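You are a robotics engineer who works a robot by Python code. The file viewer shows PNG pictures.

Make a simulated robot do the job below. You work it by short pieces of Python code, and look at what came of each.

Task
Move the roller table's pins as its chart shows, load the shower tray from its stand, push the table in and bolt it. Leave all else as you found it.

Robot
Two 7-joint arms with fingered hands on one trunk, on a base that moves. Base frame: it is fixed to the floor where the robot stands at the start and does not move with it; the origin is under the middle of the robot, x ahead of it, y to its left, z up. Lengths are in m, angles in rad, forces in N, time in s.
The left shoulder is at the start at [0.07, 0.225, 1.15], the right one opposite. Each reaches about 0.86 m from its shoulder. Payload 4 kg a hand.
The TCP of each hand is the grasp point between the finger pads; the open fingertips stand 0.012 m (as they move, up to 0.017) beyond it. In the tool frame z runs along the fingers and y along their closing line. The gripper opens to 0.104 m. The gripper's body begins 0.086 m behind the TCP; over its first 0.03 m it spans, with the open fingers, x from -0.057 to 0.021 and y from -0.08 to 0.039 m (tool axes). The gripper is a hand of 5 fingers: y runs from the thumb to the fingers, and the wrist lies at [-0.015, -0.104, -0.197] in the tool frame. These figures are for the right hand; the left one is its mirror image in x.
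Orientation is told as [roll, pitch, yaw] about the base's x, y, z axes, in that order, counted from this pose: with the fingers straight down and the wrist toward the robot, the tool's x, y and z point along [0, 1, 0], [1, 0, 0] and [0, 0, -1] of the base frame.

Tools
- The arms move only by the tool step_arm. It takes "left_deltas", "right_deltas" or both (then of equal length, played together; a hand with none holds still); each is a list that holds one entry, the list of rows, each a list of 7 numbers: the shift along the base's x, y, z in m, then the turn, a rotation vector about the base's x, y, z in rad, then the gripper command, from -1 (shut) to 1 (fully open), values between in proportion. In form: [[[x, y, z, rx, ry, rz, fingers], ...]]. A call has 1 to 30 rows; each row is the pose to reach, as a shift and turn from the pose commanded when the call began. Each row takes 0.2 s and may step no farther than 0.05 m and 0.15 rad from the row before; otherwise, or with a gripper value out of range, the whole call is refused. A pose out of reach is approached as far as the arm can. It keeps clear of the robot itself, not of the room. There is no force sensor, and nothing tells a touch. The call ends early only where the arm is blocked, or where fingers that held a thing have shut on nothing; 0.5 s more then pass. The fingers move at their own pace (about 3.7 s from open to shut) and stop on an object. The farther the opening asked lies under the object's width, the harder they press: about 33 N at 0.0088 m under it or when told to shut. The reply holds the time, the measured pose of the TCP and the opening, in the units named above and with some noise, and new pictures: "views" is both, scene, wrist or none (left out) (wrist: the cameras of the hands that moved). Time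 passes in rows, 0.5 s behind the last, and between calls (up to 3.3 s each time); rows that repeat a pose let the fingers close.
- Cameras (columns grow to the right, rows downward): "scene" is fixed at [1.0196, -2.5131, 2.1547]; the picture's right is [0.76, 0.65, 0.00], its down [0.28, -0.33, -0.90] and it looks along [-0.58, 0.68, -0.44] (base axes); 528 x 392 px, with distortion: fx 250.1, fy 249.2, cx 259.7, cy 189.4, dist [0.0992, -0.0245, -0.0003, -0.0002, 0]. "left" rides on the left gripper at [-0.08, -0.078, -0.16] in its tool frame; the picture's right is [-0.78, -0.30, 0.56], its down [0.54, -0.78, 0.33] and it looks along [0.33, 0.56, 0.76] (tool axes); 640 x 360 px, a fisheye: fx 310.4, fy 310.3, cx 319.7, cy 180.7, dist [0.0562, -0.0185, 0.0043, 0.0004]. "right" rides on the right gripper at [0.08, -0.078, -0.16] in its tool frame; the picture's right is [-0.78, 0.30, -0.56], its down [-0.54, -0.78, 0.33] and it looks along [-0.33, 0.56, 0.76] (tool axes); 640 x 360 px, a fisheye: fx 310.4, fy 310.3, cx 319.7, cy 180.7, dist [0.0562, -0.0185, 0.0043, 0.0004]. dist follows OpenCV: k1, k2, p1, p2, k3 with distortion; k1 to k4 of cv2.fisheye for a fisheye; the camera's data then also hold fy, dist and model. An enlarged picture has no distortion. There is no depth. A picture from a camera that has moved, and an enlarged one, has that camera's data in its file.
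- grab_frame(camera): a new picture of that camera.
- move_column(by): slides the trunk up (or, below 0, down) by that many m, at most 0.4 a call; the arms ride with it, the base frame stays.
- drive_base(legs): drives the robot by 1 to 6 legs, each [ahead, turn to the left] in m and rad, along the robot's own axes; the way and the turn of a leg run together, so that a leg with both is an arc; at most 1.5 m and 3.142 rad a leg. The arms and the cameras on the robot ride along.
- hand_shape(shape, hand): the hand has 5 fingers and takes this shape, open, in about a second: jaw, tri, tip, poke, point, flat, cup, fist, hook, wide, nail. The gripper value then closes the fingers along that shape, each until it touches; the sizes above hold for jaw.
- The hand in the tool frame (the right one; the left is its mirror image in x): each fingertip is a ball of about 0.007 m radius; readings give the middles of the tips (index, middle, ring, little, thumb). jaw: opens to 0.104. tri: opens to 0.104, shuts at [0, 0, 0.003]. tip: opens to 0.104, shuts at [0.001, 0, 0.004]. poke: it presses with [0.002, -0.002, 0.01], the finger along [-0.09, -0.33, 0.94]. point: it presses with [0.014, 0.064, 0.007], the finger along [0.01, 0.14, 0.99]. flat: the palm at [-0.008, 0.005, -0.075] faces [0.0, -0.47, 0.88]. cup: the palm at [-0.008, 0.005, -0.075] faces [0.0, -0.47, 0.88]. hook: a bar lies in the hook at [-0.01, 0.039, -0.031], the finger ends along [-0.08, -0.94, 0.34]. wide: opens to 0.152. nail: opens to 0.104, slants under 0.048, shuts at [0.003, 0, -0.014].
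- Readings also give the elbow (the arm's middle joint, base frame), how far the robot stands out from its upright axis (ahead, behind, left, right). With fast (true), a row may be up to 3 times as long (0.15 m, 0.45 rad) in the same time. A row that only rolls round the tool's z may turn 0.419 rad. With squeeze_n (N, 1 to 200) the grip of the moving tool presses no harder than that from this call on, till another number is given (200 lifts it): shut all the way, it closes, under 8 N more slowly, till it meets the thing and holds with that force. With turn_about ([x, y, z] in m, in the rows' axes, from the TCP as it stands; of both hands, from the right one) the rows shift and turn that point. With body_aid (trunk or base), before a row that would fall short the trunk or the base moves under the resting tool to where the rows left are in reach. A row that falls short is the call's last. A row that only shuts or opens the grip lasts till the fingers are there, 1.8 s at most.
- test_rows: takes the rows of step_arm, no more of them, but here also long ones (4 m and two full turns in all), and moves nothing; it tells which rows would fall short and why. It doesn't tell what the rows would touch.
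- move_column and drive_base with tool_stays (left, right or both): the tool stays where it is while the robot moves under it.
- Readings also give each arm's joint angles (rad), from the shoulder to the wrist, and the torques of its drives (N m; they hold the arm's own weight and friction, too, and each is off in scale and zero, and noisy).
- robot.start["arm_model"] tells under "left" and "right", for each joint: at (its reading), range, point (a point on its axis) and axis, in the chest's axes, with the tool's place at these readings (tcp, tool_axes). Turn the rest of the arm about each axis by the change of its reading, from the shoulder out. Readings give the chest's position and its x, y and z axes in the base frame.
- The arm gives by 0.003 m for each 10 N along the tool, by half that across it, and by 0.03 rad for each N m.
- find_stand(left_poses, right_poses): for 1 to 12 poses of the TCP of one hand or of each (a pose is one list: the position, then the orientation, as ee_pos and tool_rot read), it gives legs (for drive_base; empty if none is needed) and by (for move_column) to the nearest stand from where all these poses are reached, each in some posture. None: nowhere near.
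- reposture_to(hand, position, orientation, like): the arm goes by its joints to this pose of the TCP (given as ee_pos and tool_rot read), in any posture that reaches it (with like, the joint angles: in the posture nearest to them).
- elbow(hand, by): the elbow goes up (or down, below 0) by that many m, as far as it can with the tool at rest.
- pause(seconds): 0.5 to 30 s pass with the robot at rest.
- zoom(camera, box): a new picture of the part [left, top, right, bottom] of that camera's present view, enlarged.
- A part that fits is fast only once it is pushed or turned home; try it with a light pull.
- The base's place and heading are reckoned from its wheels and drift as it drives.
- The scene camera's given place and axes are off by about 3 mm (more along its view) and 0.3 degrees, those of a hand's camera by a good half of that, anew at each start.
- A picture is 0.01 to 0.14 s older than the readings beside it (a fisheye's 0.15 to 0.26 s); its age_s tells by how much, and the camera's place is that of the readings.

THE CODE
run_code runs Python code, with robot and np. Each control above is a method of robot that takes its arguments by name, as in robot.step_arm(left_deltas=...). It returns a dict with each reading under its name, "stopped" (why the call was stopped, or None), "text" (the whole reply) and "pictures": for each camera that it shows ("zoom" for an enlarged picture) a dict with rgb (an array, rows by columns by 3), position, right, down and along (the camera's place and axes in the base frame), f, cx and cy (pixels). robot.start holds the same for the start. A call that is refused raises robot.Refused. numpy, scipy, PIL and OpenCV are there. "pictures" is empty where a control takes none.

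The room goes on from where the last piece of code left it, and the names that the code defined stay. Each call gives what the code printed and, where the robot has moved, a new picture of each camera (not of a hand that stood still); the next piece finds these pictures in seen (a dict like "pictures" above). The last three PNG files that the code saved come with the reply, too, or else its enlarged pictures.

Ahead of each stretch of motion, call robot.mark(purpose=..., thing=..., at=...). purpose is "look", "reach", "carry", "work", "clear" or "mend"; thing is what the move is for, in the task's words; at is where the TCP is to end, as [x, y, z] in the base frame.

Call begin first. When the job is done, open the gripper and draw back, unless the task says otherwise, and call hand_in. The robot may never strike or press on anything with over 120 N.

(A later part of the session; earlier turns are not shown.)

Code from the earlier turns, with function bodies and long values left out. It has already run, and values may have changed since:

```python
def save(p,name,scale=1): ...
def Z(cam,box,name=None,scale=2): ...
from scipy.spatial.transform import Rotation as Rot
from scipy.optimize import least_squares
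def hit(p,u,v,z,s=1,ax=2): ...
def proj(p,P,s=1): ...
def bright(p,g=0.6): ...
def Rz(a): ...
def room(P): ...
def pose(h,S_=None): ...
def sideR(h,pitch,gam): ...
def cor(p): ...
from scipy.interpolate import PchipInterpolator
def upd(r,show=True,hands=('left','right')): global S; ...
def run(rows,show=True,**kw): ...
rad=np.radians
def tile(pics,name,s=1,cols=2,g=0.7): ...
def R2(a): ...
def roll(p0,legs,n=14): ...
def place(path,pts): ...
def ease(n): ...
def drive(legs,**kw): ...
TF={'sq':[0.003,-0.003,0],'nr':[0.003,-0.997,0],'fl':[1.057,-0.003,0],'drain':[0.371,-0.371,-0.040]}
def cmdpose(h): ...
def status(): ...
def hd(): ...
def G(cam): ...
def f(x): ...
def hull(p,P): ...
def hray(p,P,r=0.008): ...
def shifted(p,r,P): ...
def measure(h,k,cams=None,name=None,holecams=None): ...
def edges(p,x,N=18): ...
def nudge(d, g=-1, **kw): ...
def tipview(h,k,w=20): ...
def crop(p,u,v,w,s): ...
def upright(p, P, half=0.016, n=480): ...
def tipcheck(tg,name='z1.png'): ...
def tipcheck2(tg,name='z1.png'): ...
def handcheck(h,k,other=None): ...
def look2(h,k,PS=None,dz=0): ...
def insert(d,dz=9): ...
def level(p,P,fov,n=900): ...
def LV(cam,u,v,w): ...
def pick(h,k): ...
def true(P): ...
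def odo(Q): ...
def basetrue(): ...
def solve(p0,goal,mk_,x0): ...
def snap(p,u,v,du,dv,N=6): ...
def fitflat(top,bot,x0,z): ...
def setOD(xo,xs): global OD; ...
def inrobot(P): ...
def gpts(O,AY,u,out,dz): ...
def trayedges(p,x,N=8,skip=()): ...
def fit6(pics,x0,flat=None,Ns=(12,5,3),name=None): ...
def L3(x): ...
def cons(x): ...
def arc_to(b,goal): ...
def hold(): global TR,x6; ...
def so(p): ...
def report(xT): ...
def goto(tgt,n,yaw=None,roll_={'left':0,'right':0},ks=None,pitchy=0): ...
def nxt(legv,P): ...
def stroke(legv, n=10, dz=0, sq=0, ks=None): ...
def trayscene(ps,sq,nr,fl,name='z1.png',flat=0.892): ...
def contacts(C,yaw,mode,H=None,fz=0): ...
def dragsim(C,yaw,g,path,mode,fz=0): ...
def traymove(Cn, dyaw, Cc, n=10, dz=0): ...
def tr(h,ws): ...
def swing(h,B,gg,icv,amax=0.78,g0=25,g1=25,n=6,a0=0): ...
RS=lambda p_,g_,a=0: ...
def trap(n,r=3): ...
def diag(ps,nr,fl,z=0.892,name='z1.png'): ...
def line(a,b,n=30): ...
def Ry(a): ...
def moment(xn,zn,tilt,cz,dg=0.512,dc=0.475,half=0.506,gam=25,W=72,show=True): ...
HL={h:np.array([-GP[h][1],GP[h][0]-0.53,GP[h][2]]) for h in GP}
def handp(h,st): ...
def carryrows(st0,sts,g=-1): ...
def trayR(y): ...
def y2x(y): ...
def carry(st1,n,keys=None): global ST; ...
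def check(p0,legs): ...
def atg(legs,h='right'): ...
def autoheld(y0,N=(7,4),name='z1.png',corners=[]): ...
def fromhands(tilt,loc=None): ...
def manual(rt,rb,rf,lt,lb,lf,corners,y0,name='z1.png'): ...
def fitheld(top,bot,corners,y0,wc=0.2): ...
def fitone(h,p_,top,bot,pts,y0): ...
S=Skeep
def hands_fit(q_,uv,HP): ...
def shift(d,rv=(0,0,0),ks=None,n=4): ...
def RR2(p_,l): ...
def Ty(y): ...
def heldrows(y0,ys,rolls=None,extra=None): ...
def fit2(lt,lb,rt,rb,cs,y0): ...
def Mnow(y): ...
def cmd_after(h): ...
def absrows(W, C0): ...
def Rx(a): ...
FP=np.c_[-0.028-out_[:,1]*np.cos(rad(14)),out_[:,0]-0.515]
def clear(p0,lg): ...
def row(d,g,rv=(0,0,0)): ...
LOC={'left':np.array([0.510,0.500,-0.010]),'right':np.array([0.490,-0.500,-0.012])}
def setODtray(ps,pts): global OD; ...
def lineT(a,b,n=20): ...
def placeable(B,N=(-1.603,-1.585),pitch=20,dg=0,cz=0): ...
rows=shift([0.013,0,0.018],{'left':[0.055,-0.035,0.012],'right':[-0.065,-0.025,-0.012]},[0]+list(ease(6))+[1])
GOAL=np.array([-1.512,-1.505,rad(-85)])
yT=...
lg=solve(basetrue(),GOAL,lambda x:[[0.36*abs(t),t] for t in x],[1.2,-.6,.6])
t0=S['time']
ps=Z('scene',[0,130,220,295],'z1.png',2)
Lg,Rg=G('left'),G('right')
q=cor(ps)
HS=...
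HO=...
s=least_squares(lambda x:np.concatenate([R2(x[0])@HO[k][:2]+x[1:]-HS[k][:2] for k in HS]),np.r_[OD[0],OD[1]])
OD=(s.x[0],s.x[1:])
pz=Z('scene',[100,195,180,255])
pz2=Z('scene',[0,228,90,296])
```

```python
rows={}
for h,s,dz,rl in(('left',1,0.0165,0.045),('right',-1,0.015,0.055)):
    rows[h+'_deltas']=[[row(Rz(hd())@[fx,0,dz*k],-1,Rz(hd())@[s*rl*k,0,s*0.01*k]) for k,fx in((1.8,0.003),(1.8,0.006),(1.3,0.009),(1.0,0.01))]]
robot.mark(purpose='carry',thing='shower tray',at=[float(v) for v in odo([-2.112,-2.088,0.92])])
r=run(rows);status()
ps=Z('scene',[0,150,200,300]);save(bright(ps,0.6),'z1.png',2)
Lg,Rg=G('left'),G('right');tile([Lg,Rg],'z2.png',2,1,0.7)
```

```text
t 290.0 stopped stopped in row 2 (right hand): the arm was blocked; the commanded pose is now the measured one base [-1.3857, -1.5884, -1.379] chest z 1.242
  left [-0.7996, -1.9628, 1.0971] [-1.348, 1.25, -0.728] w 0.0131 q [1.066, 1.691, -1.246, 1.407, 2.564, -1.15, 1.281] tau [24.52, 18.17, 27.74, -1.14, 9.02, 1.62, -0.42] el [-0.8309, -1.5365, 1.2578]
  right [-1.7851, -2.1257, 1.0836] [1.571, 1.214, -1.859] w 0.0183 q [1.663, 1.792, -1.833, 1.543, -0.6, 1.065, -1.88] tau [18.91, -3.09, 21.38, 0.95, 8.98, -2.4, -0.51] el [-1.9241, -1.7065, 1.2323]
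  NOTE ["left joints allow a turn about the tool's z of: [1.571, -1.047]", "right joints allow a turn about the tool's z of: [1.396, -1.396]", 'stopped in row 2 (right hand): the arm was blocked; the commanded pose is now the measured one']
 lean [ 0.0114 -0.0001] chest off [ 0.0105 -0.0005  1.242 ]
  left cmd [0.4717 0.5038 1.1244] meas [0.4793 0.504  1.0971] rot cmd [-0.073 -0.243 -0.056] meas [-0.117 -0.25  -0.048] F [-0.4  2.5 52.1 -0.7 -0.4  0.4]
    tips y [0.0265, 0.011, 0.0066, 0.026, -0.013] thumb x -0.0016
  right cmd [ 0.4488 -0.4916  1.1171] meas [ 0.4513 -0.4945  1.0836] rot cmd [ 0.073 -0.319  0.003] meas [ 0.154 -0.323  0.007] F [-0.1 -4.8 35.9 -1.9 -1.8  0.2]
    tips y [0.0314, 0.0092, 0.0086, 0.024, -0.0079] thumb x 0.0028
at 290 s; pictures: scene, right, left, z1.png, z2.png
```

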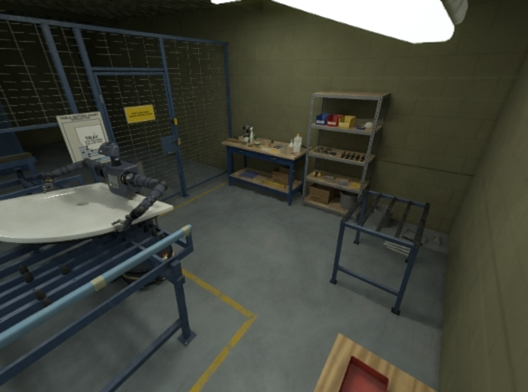

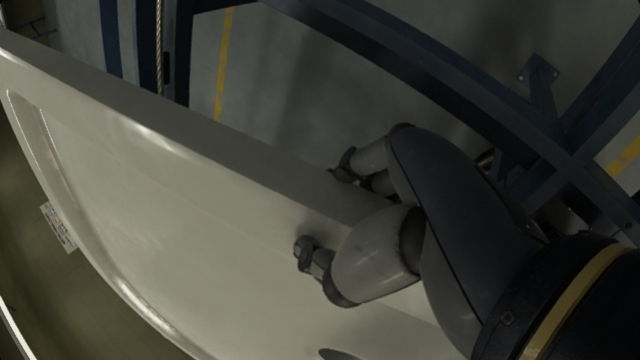

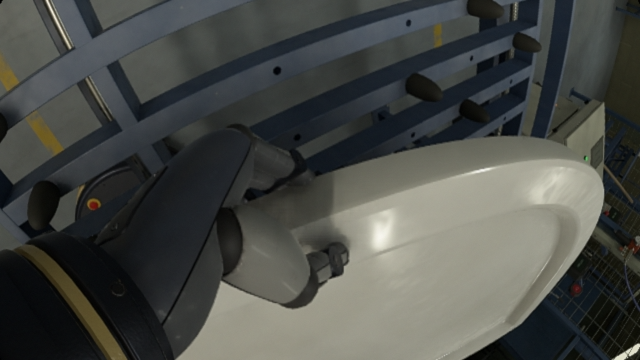

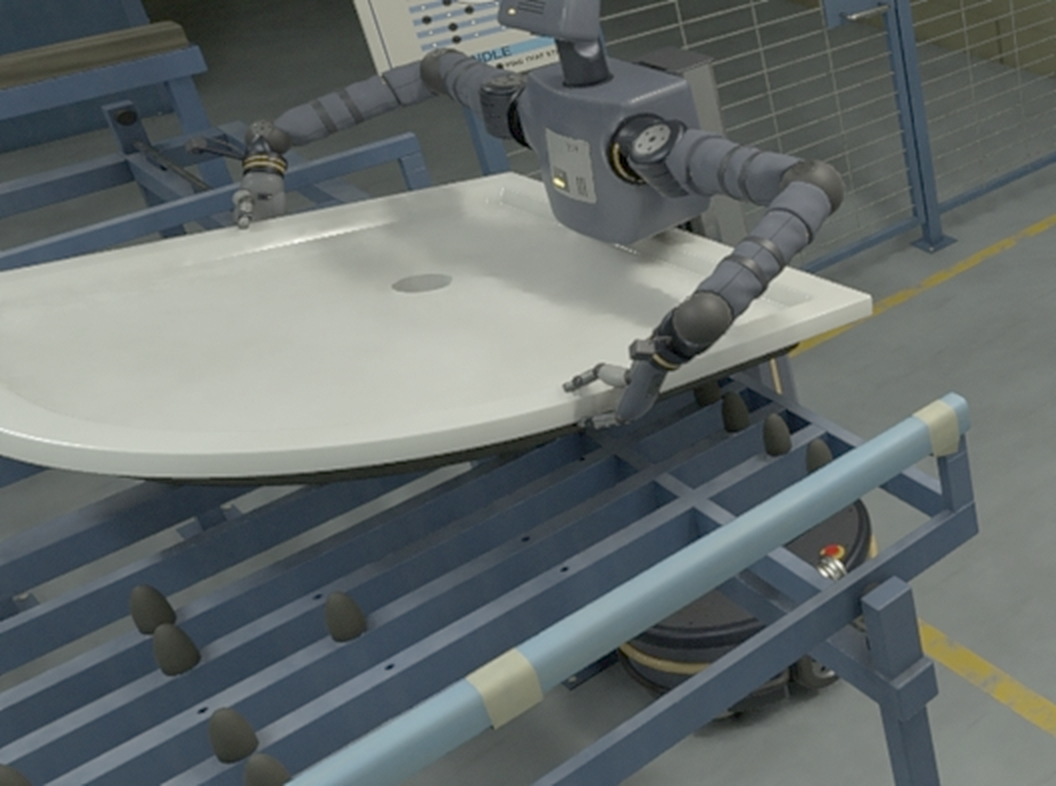

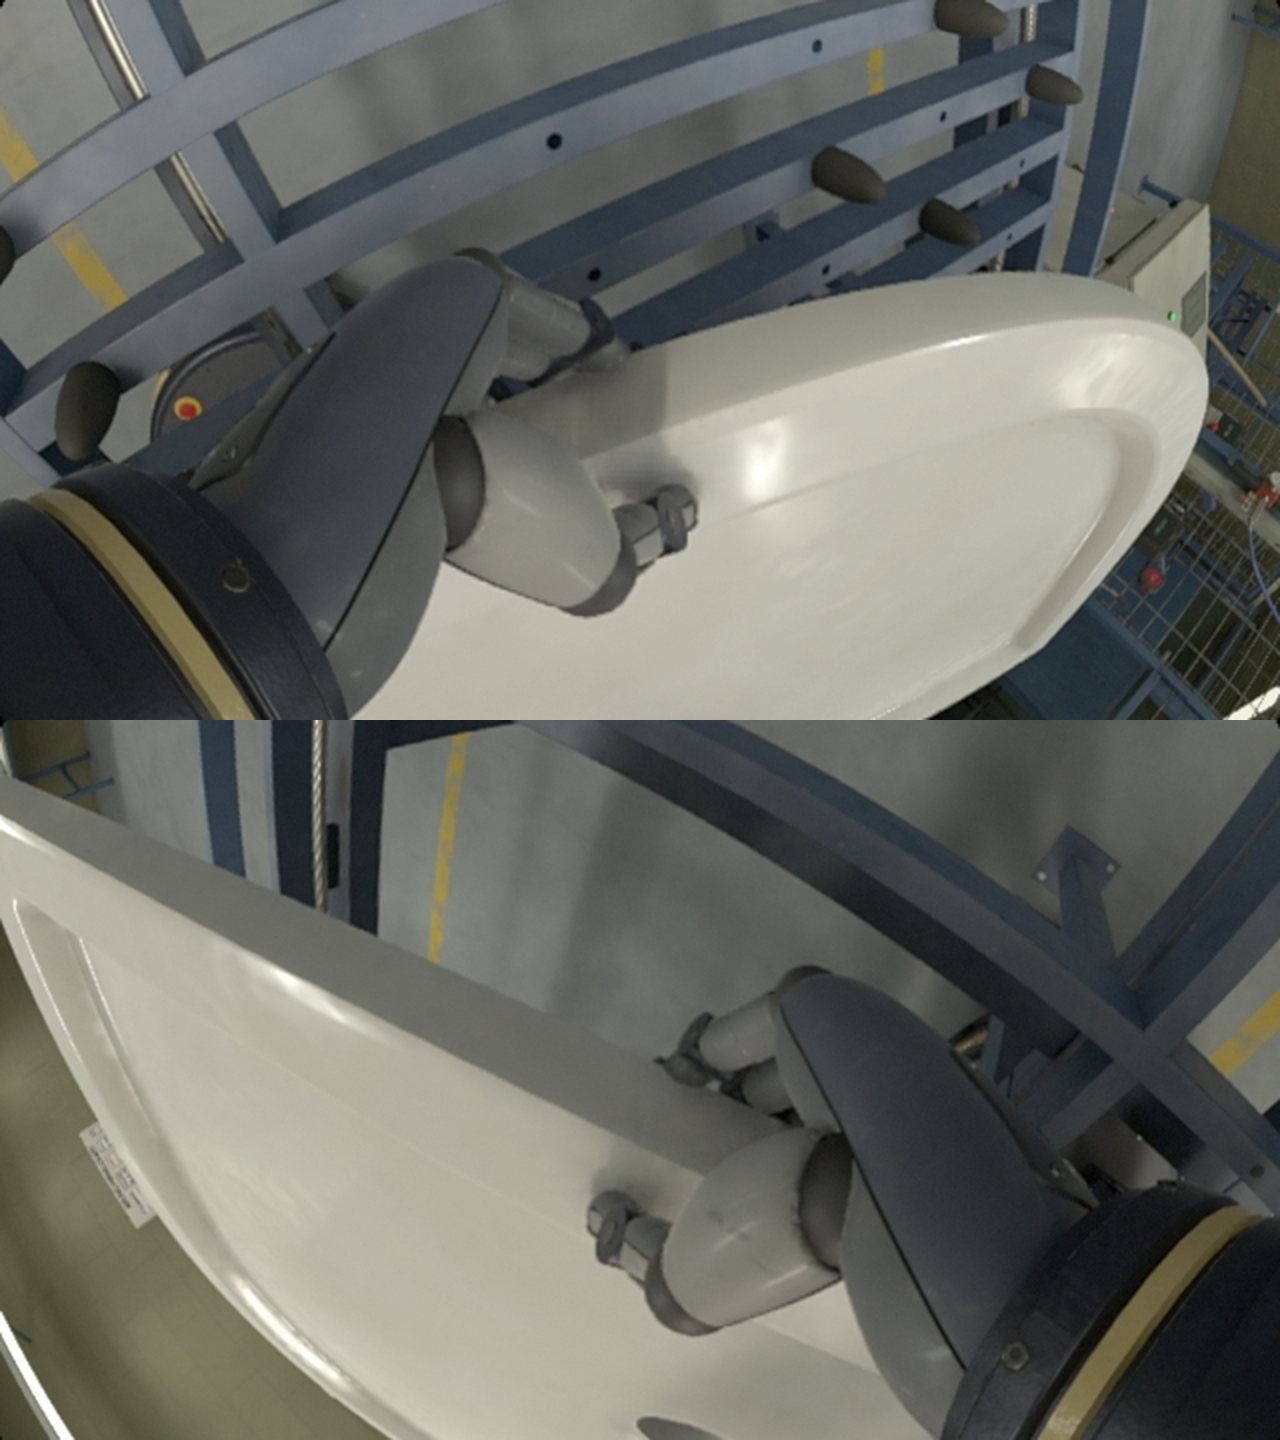

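```python
RVc={'left':[-0.076,-0.258,-0.05],'right':[0.092,-0.316,0.006]}
C0={h:(inrobot(cmdpose(h)[0]),Rot.from_rotvec(RVc[h]).as_matrix()@sideR(h,rad(18),rad(25))) for h in HL}
LOC={'left':np.array([0.513,0.495,-0.007]),'right':np.array([0.496,-0.503,-0.003])}
def ytarget(N,z,tilt=0,yaw=0):
    B=basetrue();return np.r_[R2(-B[2])@(np.array(N)-B[:2]),z,0,rad(tilt),-np.pi/2-B[2]+yaw]
def handcmd(y,phi,pit,gm,off): return {h:(y[:3]+Ty(y)@LOC[h]+np.array(off[h] if isinstance(off,dict) else off),Rz(y[5])@Ry(-rad(phi))@sideR(h,rad(pit[h]),rad(gm[h]))) for h in HL}
def path(C0,keys,ts,g=-1):
    # keys: list of hand->(p,R); ts: row numbers
    W={};T_=np.r_[-1,0,ts,ts[-1]+1];t=np.arange(1,ts[-1]+1)
    for h in C0:
        K=[C0[h],C0[h]]+[k[h] for k in keys]+[keys[-1][h]]
        P=PchipInterpolator(T_,np.array([np.r_[p_,Rot.from_matrix(R_@C0[h][1].T).as_rotvec()] for p_,R_ in K]))(t)
        W[h]=[(p_[:3],Rot.from_rotvec(p_[3:]).as_matrix()@C0[h][1],g) for p_ in P]
    return absrows(W,C0)
yA=ytarget((-1.606,-1.525),1.025,3);yF=ytarget((-1.608,-1.592),0.931);print(yA,yF)
KA=handcmd(yA,6,{'left':17,'right':20},{'left':23.5,'right':30},{'left':[-0.009,0,0.019],'right':[-0.009,0.002,0.023]})
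for pit,gm in((21,32),(22,33),(22,35),(23,36)):
    KF=handcmd(yF,0,{'left':18,'right':pit},{'left':23.5,'right':gm},[0,0,-0.006])
    rows=path(C0,[KA,KF],[12,24]);t=robot.test_rows(**rows)['text'];P,R_=KF['right'];print(pit,gm,np.linalg.norm(P+R_@[-0.015,-0.104,-0.197]-[0.07,-0.225,1.243]).round(3),t.split('\n')[0][:150])
rows=path(C0,[C0,KA,KA],[2,14,15]);t=robot.test_rows(**rows)['text'];assert 'every row is in reach' in t,t[:200]
r=run(rows);status();C0=KA
ps=Z('scene',[0,160,200,310]);save(bright(ps,0.6),'z1.png',2)
Lg,Rg=G('left'),G('right');tile([Lg,Rg],'z2.png',2,1,0.7)
```

```text
[ 0.0084 -0.1086  1.025   0.      0.0524 -0.0828] [ 0.075  -0.1162  0.931   0.      0.     -0.0828]
21 32 0.651 right hand would fall short: row 22, 23, 24 (row 22: the arm is stretched; short by 0.007 m and 0.0 rad; the last pose is in reach with the trunk move
22 33 0.646 right hand would fall short: row 23, 24 (row 23: joint 4 at its end (1 is at the shoulder); short by 0.004 m and 0.0 rad; the last pose is in reach wi
22 35 0.64 every row is in reach
23 36 0.634 every row is in reach
t 290.6 stopped stopped in row 1 (right hand): the arm was blocked; the commanded pose is now the measured one base [-1.3857, -1.5885, -1.379] chest z 1.2428
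  left [-0.7989, -1.9616, 1.0851] [-1.359, 1.277, -0.736] w 0.0136 q [1.049, 1.681, -1.264, 1.393, 2.588, -1.15, 1.267] tau [23.17, 17.71, 25.95, -0.79, 8.66, 0.58, -0.43] el [-0.8307, -1.5411, 1.2549]
  right [-1.7841, -2.1236, 1.0685] [1.61, 1.247, -1.825] w 0.0187 q [1.642, 1.78, -1.868, 1.527, -0.555, 1.061, -1.911] tau [16.91, -1.7, 20.27, 1.13, 8.29, -0.76, -0.52] el [-1.9233, -1.7112, 1.2339]
  NOTE ["left joints allow a turn about the tool's z of: [1.396, -1.047]", "right joints allow a turn about the tool's z of: [1.222, -1.396]", 'stopped in row 1 (right hand): the arm was blocked; the commanded pose is now the measured one']
 lean [ 0.0118 -0.0001] chest off [0.0114 0.     1.2428]
  left cmd [0.4697 0.5044 1.1059] meas [0.4781 0.5049 1.0851] rot cmd [-0.089 -0.257 -0.047] meas [-0.136 -0.231 -0.042] F [-0.4  3.5 49.1 -0.7 -0.1  0.2]
    tips y [0.0271, 0.0111, 0.0044, 0.022, -0.0111] thumb x -0.0027
  right cmd [ 0.4448 -0.4919  1.0985] meas [ 0.4493 -0.4931  1.0685] rot cmd [ 0.121 -0.317  0.013] meas [ 0.179 -0.3   -0.002] F [-1.3 -1.2 34.7 -1.4 -1.7  0.3]
    tips y [0.0321, 0.0098, 0.0092, 0.0232, -0.0051] thumb x 0.0015
at 291 s; pictures: scene, right, left, z1.png, z2.png
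```

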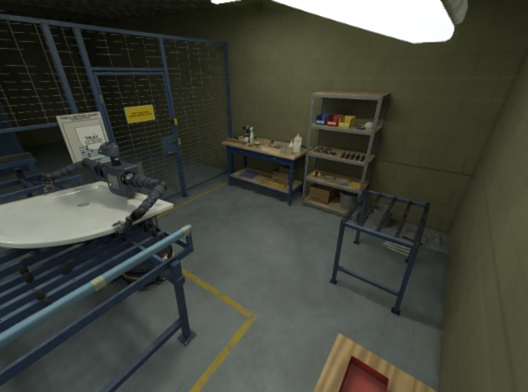

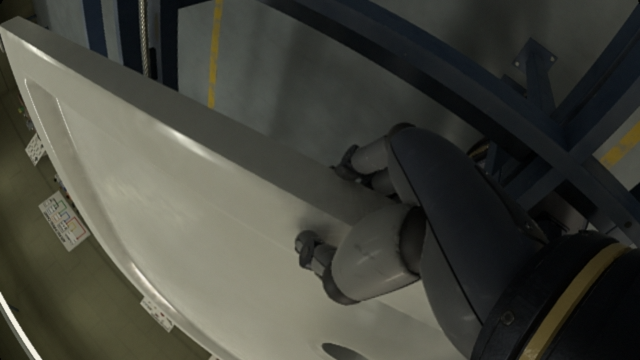

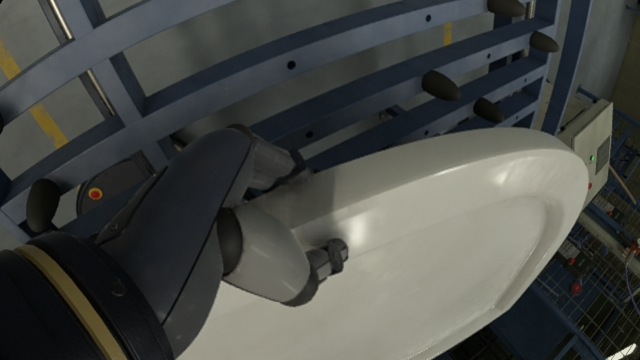

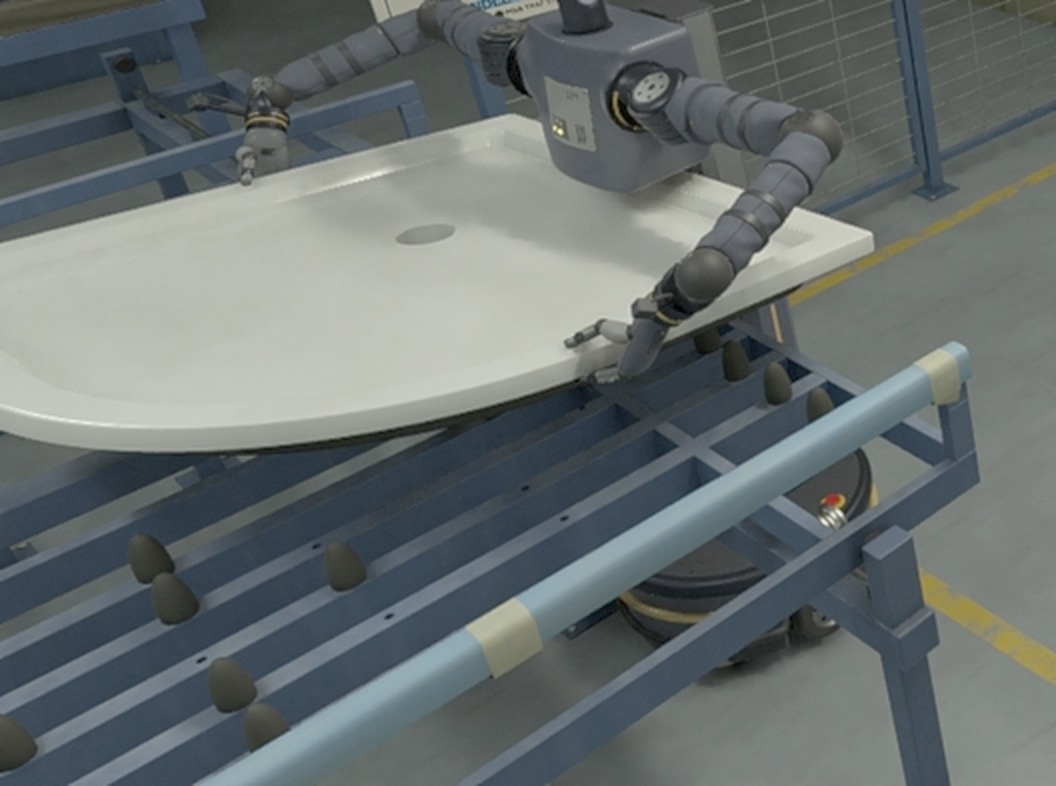

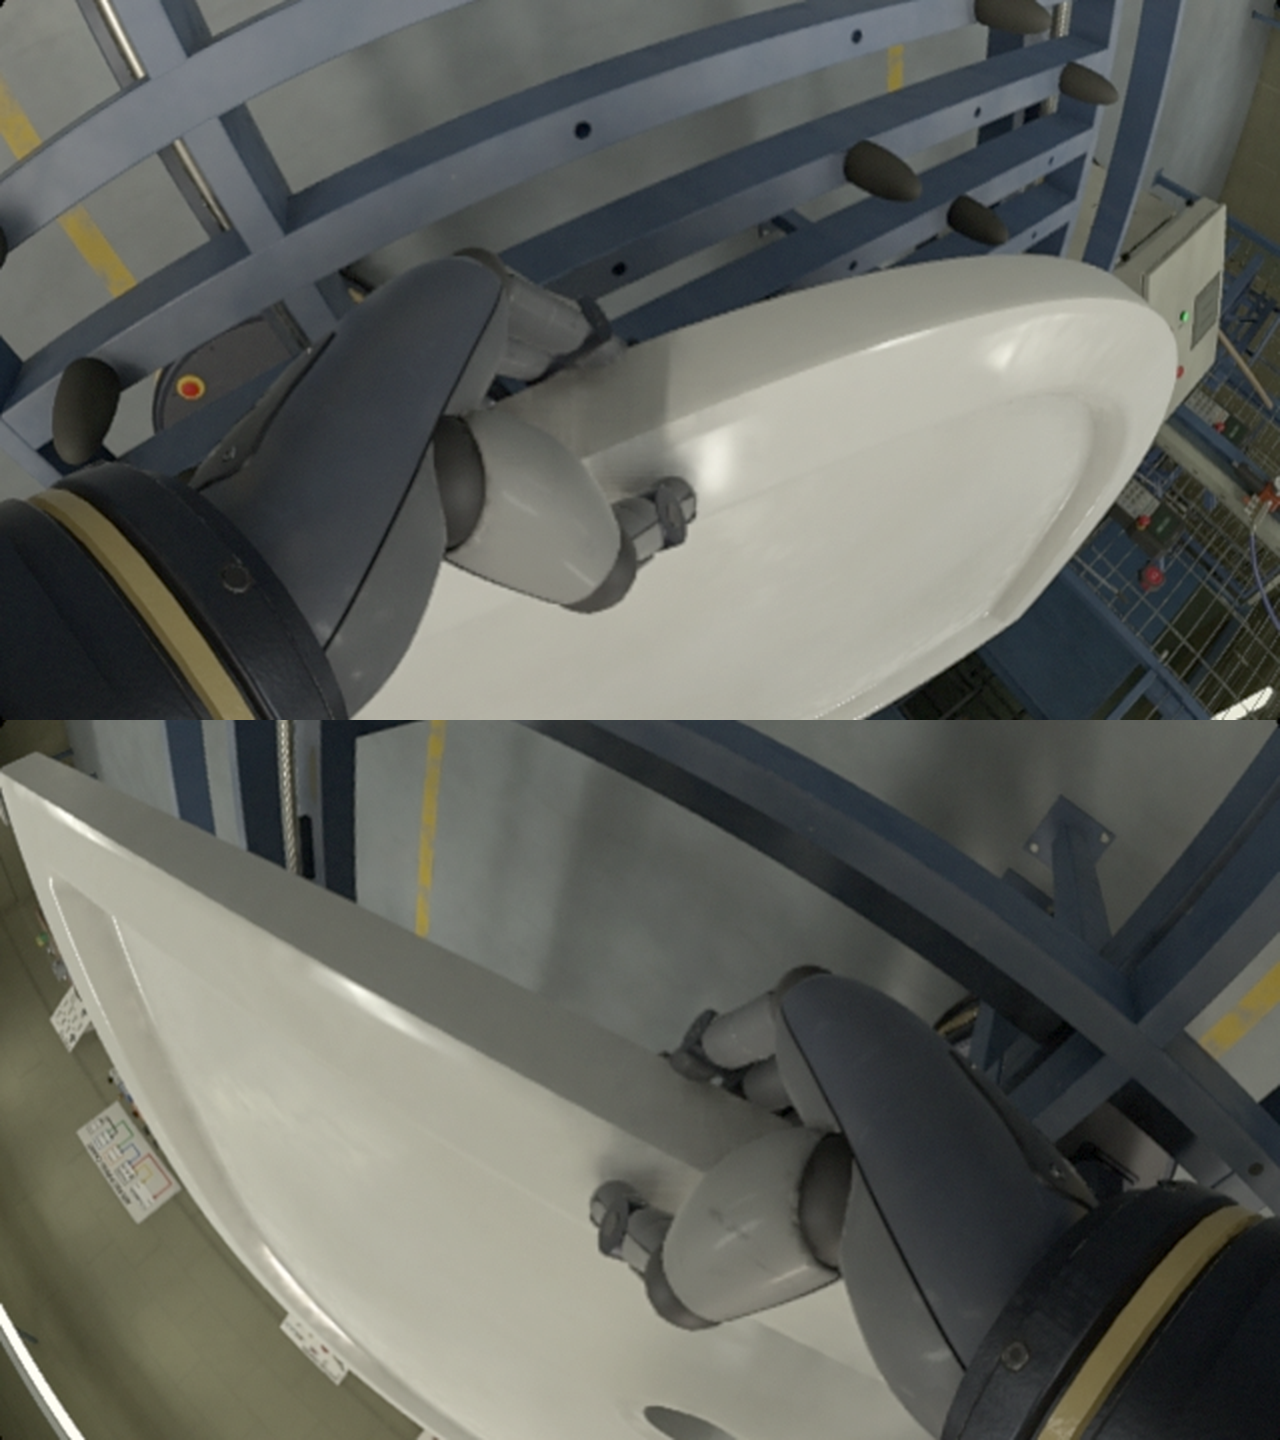

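```python
r=upd(robot.pause(seconds=0.6));status()
ps=Z('scene',[0,160,200,310]);save(bright(ps,0.6),'z1.png',2)
Lg,Rg=G('left'),G('right');tile([Lg,Rg],'z2.png',2,1,0.7)
```

```text
t 291.2 stopped None base [-1.3857, -1.5885, -1.379] chest z 1.2428
  left [-0.7996, -1.959, 1.0875] [-1.361, 1.275, -0.742] w 0.0136 q [1.049, 1.681, -1.265, 1.393, 2.59, -1.15, 1.262] tau [23.84, 17.53, 27.48, -0.71, 8.77, 1.1, -0.4] el [-0.8307, -1.5411, 1.2549]
  right [-1.7857, -2.1245, 1.0785] [1.57, 1.238, -1.864] w 0.0187 q [1.642, 1.787, -1.833, 1.539, -0.59, 1.065, -1.876] tau [17.3, -2.59, 20.96, 0.63, 8.5, -1.85, -0.43] el [-1.9241, -1.7071, 1.2341]
 lean [ 0.0104 -0.0002] chest off [ 0.0088 -0.0001  1.2428]
  left cmd [0.4695 0.5042 1.1057] meas [0.4754 0.5047 1.0875] rot cmd [-0.089 -0.255 -0.05 ] meas [-0.136 -0.233 -0.046] F [-0.8  1.  50.8 -0.5 -0.4  0.3]
    tips y [0.0271, 0.0107, 0.0044, 0.022, -0.0111] thumb x -0.0027
  right cmd [ 0.4447 -0.4917  1.0986] meas [ 0.4499 -0.4948  1.0785] rot cmd [ 0.116 -0.317  0.002] meas [ 0.164 -0.302 -0.   ] F [-1.2 -4.9 34.4 -1.5 -1.8  0.4]
    tips y [0.0321, 0.0098, 0.0093, 0.0232, -0.0051] thumb x 0.0015
at 291 s; pictures: scene, right, z1.png, z2.png
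```

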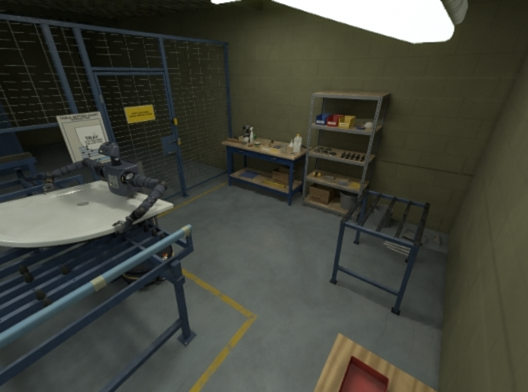

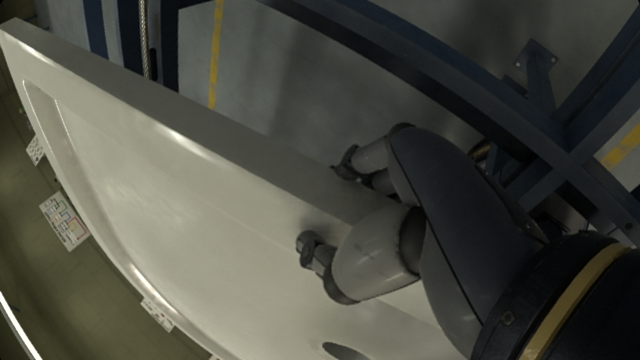

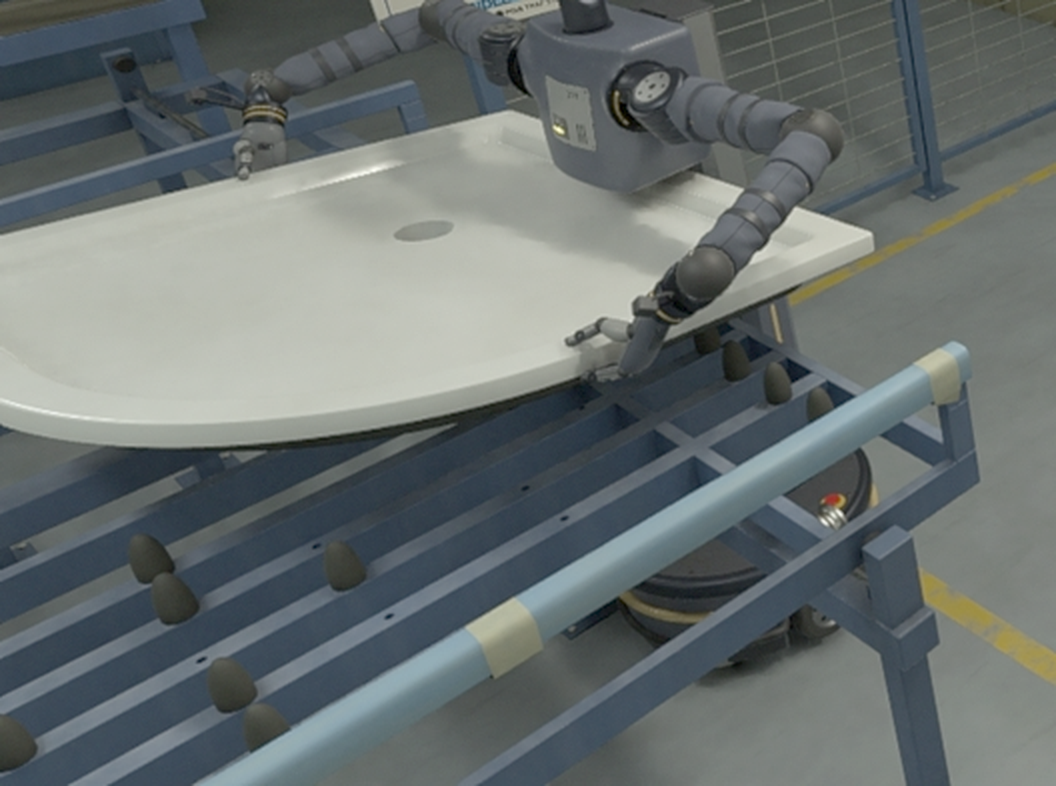

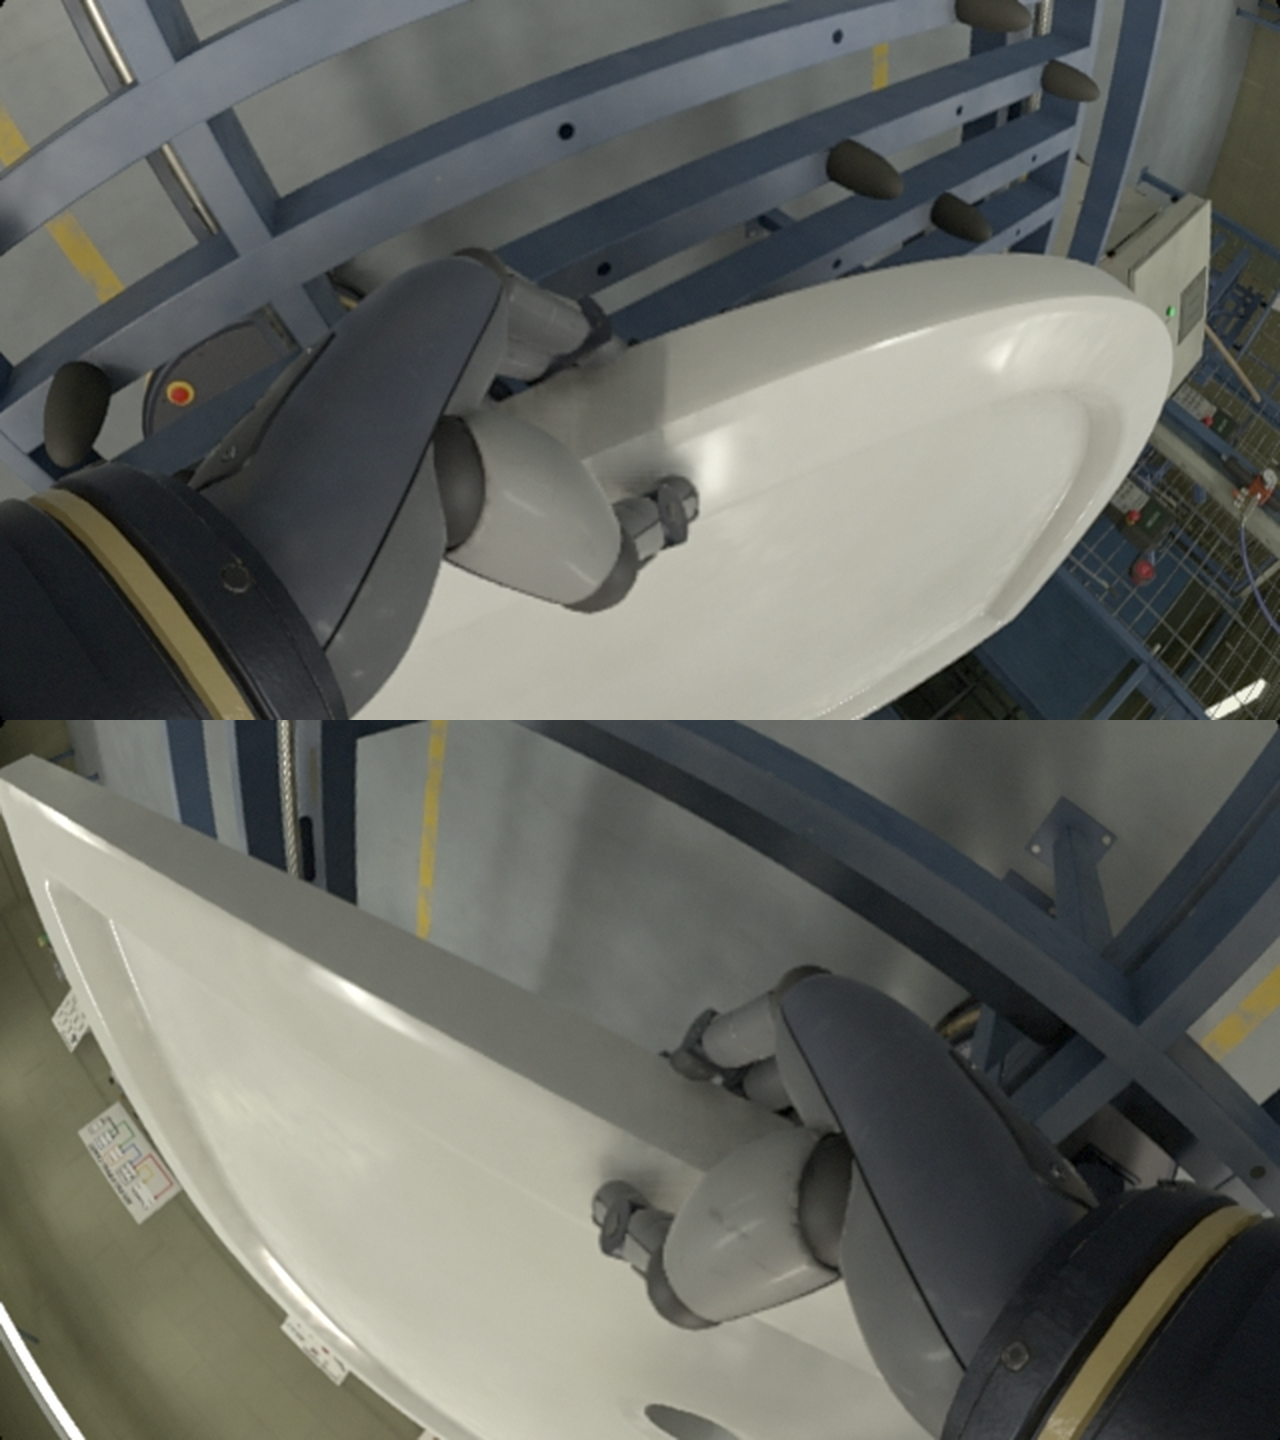

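```python
RVc={'left':[-0.089,-0.25,-0.048],'right':[0.115,-0.315,0.006]}
C0={h:(inrobot(cmdpose(h)[0]),Rot.from_rotvec(RVc[h]).as_matrix()@sideR(h,rad(18),rad(25))) for h in HL}
yA=ytarget((-1.603,-1.535),1.028,1)
KA=handcmd(yA,10,{'left':17,'right':19},{'left':23.5,'right':30},{'left':[-0.009,0,0.019],'right':[-0.009,0.002,0.023]})
rows=path(C0,[KA,KA],[13,14]);t=robot.test_rows(**rows)['text'];assert 'every row is in reach' in t,t[:200]
r=run(rows);status()
if not r['stopped']: C0=KA
ps=Z('scene',[0,160,200,310]);save(bright(ps,0.6),'z1.png',2)
Lg,Rg=G('left'),G('right');tile([Lg,Rg],'z2.png',2,1,0.7)
```

```text
t 294.4 stopped None base [-1.3857, -1.5886, -1.379] chest z 1.2426
  left [-0.9423, -2.0806, 1.0269] [-1.006, 1.289, -0.46] w 0.0138 q [1.019, 1.354, -1.175, 1.573, 2.154, -0.922, 1.724] tau [32.18, 11.66, 28.86, 4.22, 5.75, 4.76, -0.64] el [-0.8245, -1.6324, 1.2034]
  right [-1.9361, -2.17, 1.035] [1.151, 1.253, -2.418] w 0.0277 q [1.491, 1.538, -1.827, 0.85, -0.475, 1.281, -2.063] tau [19.7, 5.22, 17.0, -4.26, 8.28, -0.21, -0.14] el [-1.9136, -1.7894, 1.2364]
  NOTE ["left joints allow a turn about the tool's z of: [0.698, -1.571]", "right joints allow a turn about the tool's z of: [0.524, -0.873]"]
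 lean [ 0.0111 -0.004 ] chest off [ 0.0108 -0.0027  1.2426]
  left cmd [0.5619 0.3445 1.0489] meas [0.5675 0.3415 1.0269] rot cmd [-0.027 -0.162 -0.103] meas [-0.082 -0.147 -0.106] F [-0.7  0.8 49.1 -0.7 -0.4  0.1]
    tips y [0.0291, 0.0118, 0.0044, 0.022, -0.011] thumb x -0.0046
  right cmd [ 0.4622 -0.6472  1.0563] meas [ 0.4658 -0.6511  1.035 ] rot cmd [-0.014 -0.191 -0.181] meas [ 0.054 -0.211 -0.15 ] F [-4.6  0.1 34.7 -1.5 -1.3 -0.1]
    tips y [0.0332, 0.0097, 0.0088, 0.0243, -0.0074] thumb x 0.0035
at 294 s; pictures: scene, right, left, z1.png, z2.png
```

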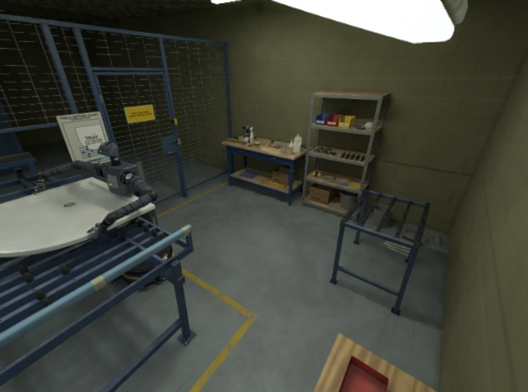

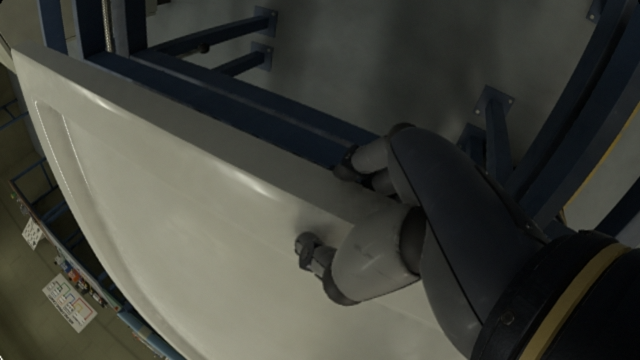

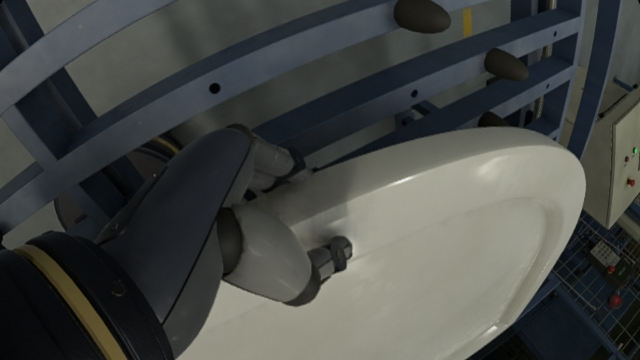

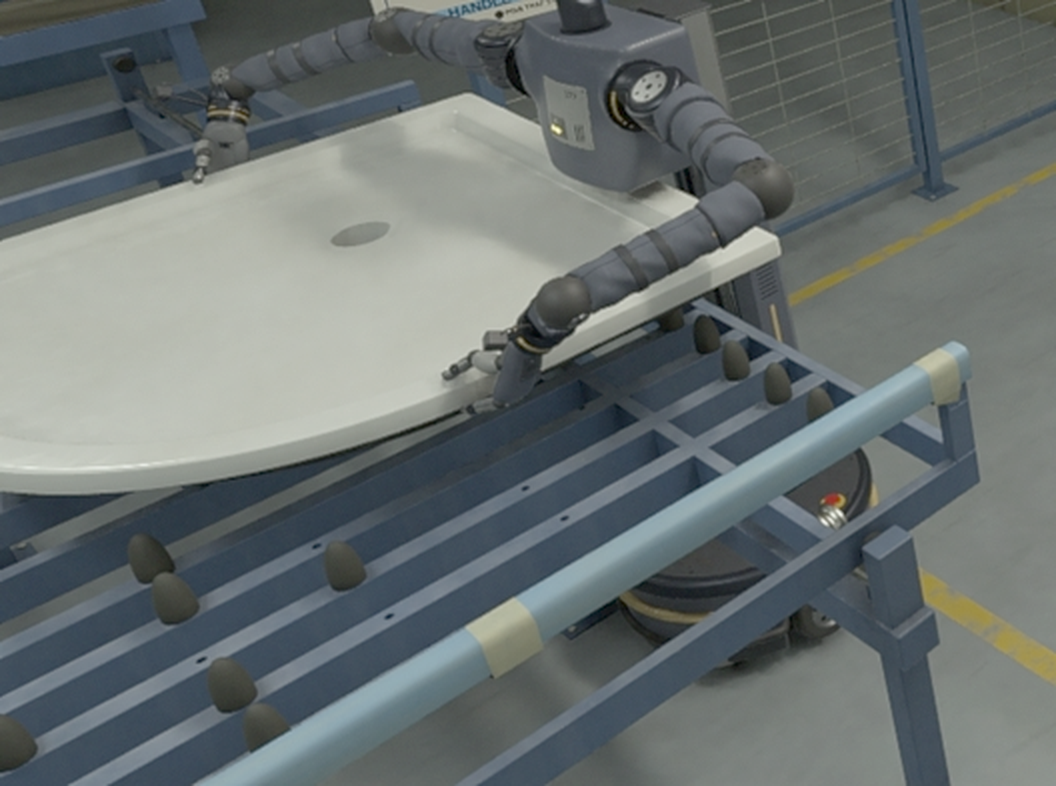

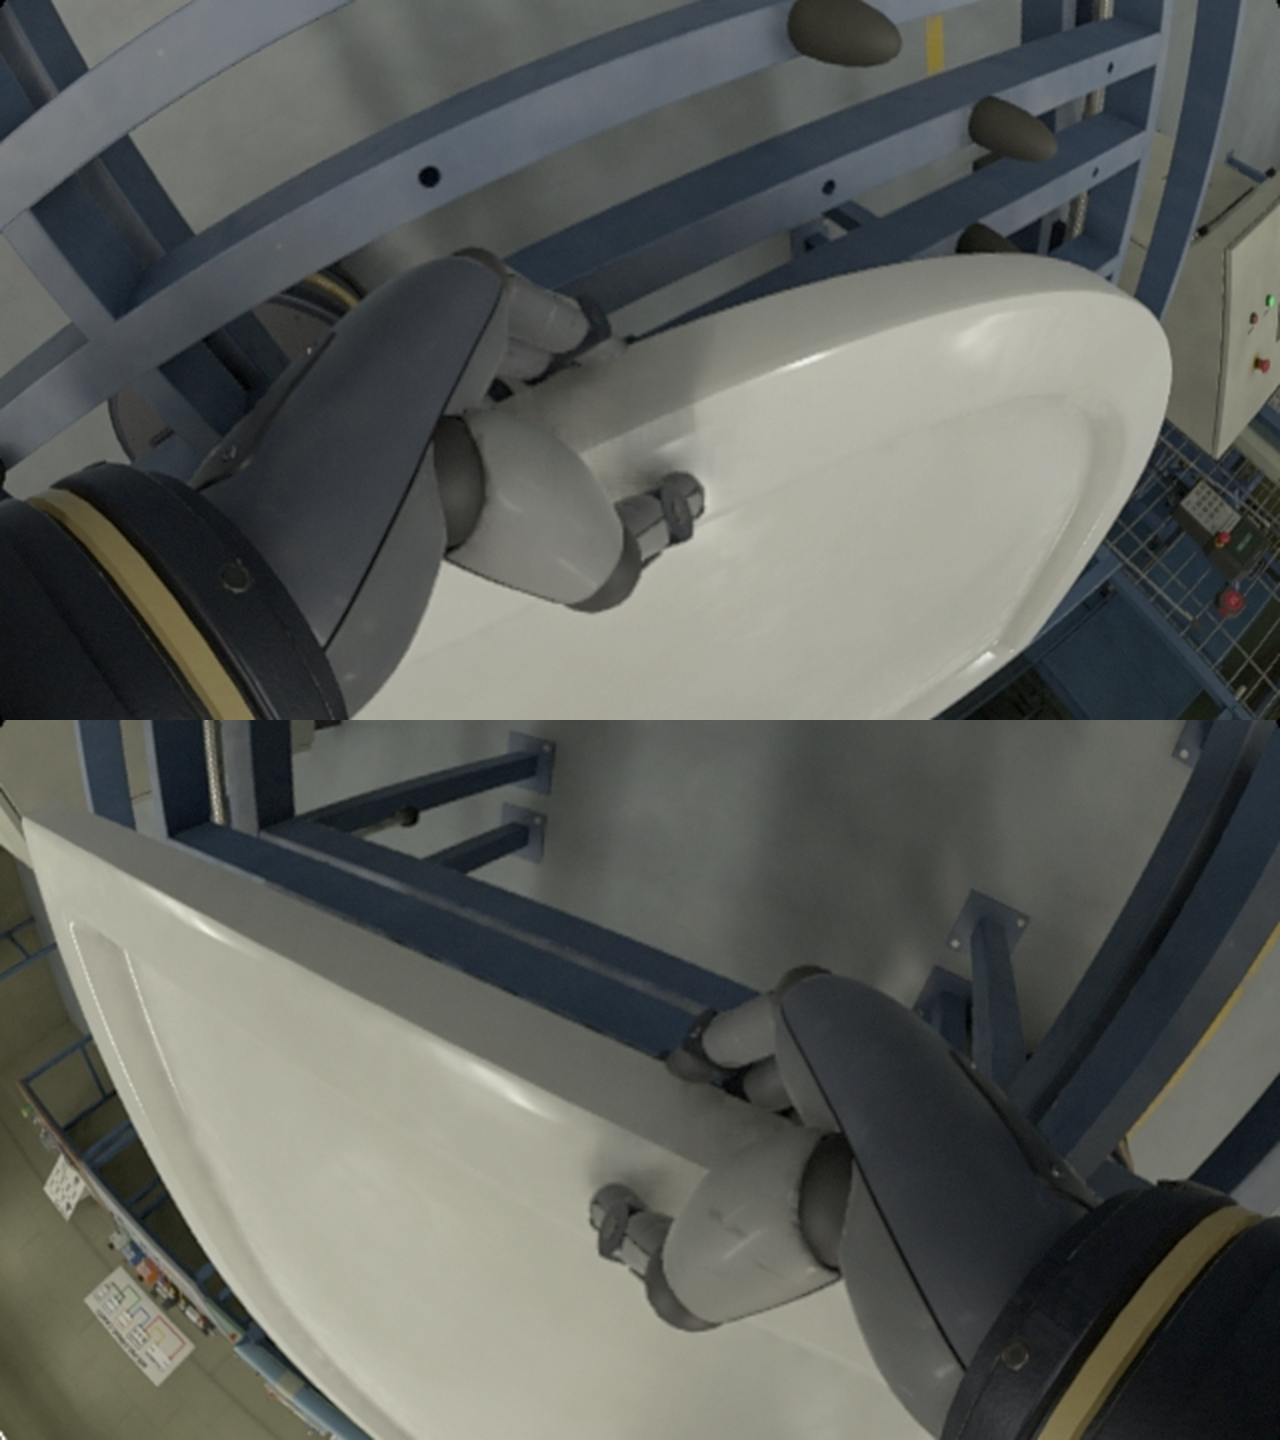

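```python
ps=Z('scene',[0,160,200,310],'a.png',2)
Lg=G('left');Rg=G('right')
tile([Lg,Rg],'b.png',2,1)
pb=Z('right',[144,8,264,88],'c.png',2)
status()
print(ps['rgb'].shape)
print(TF)
```

```text
lean [ 0.0111 -0.004 ] chest off [ 0.0108 -0.0027  1.2426]
  left cmd [0.5619 0.3445 1.0489] meas [0.5675 0.3415 1.0269] rot cmd [-0.027 -0.162 -0.103] meas [-0.082 -0.147 -0.106] F [-0.7  0.8 49.1 -0.7 -0.4  0.1]
    tips y [0.0291, 0.0118, 0.0044, 0.022, -0.011] thumb x -0.0046
  right cmd [ 0.4622 -0.6472  1.0563] meas [ 0.4658 -0.6511  1.035 ] rot cmd [-0.014 -0.191 -0.181] meas [ 0.054 -0.211 -0.15 ] F [-4.6  0.1 34.7 -1.5 -1.3 -0.1]
    tips y [0.0332, 0.0097, 0.0088, 0.0243, -0.0074] thumb x 0.0035
(393, 528, 3)
{'sq': [0.003, -0.003, 0], 'nr': [0.003, -0.997, 0], 'fl': [1.057, -0.003, 0], 'drain': [0.371, -0.371, -0.04]}
at 294 s; pictures: scene, a.png, b.png, c.png
```

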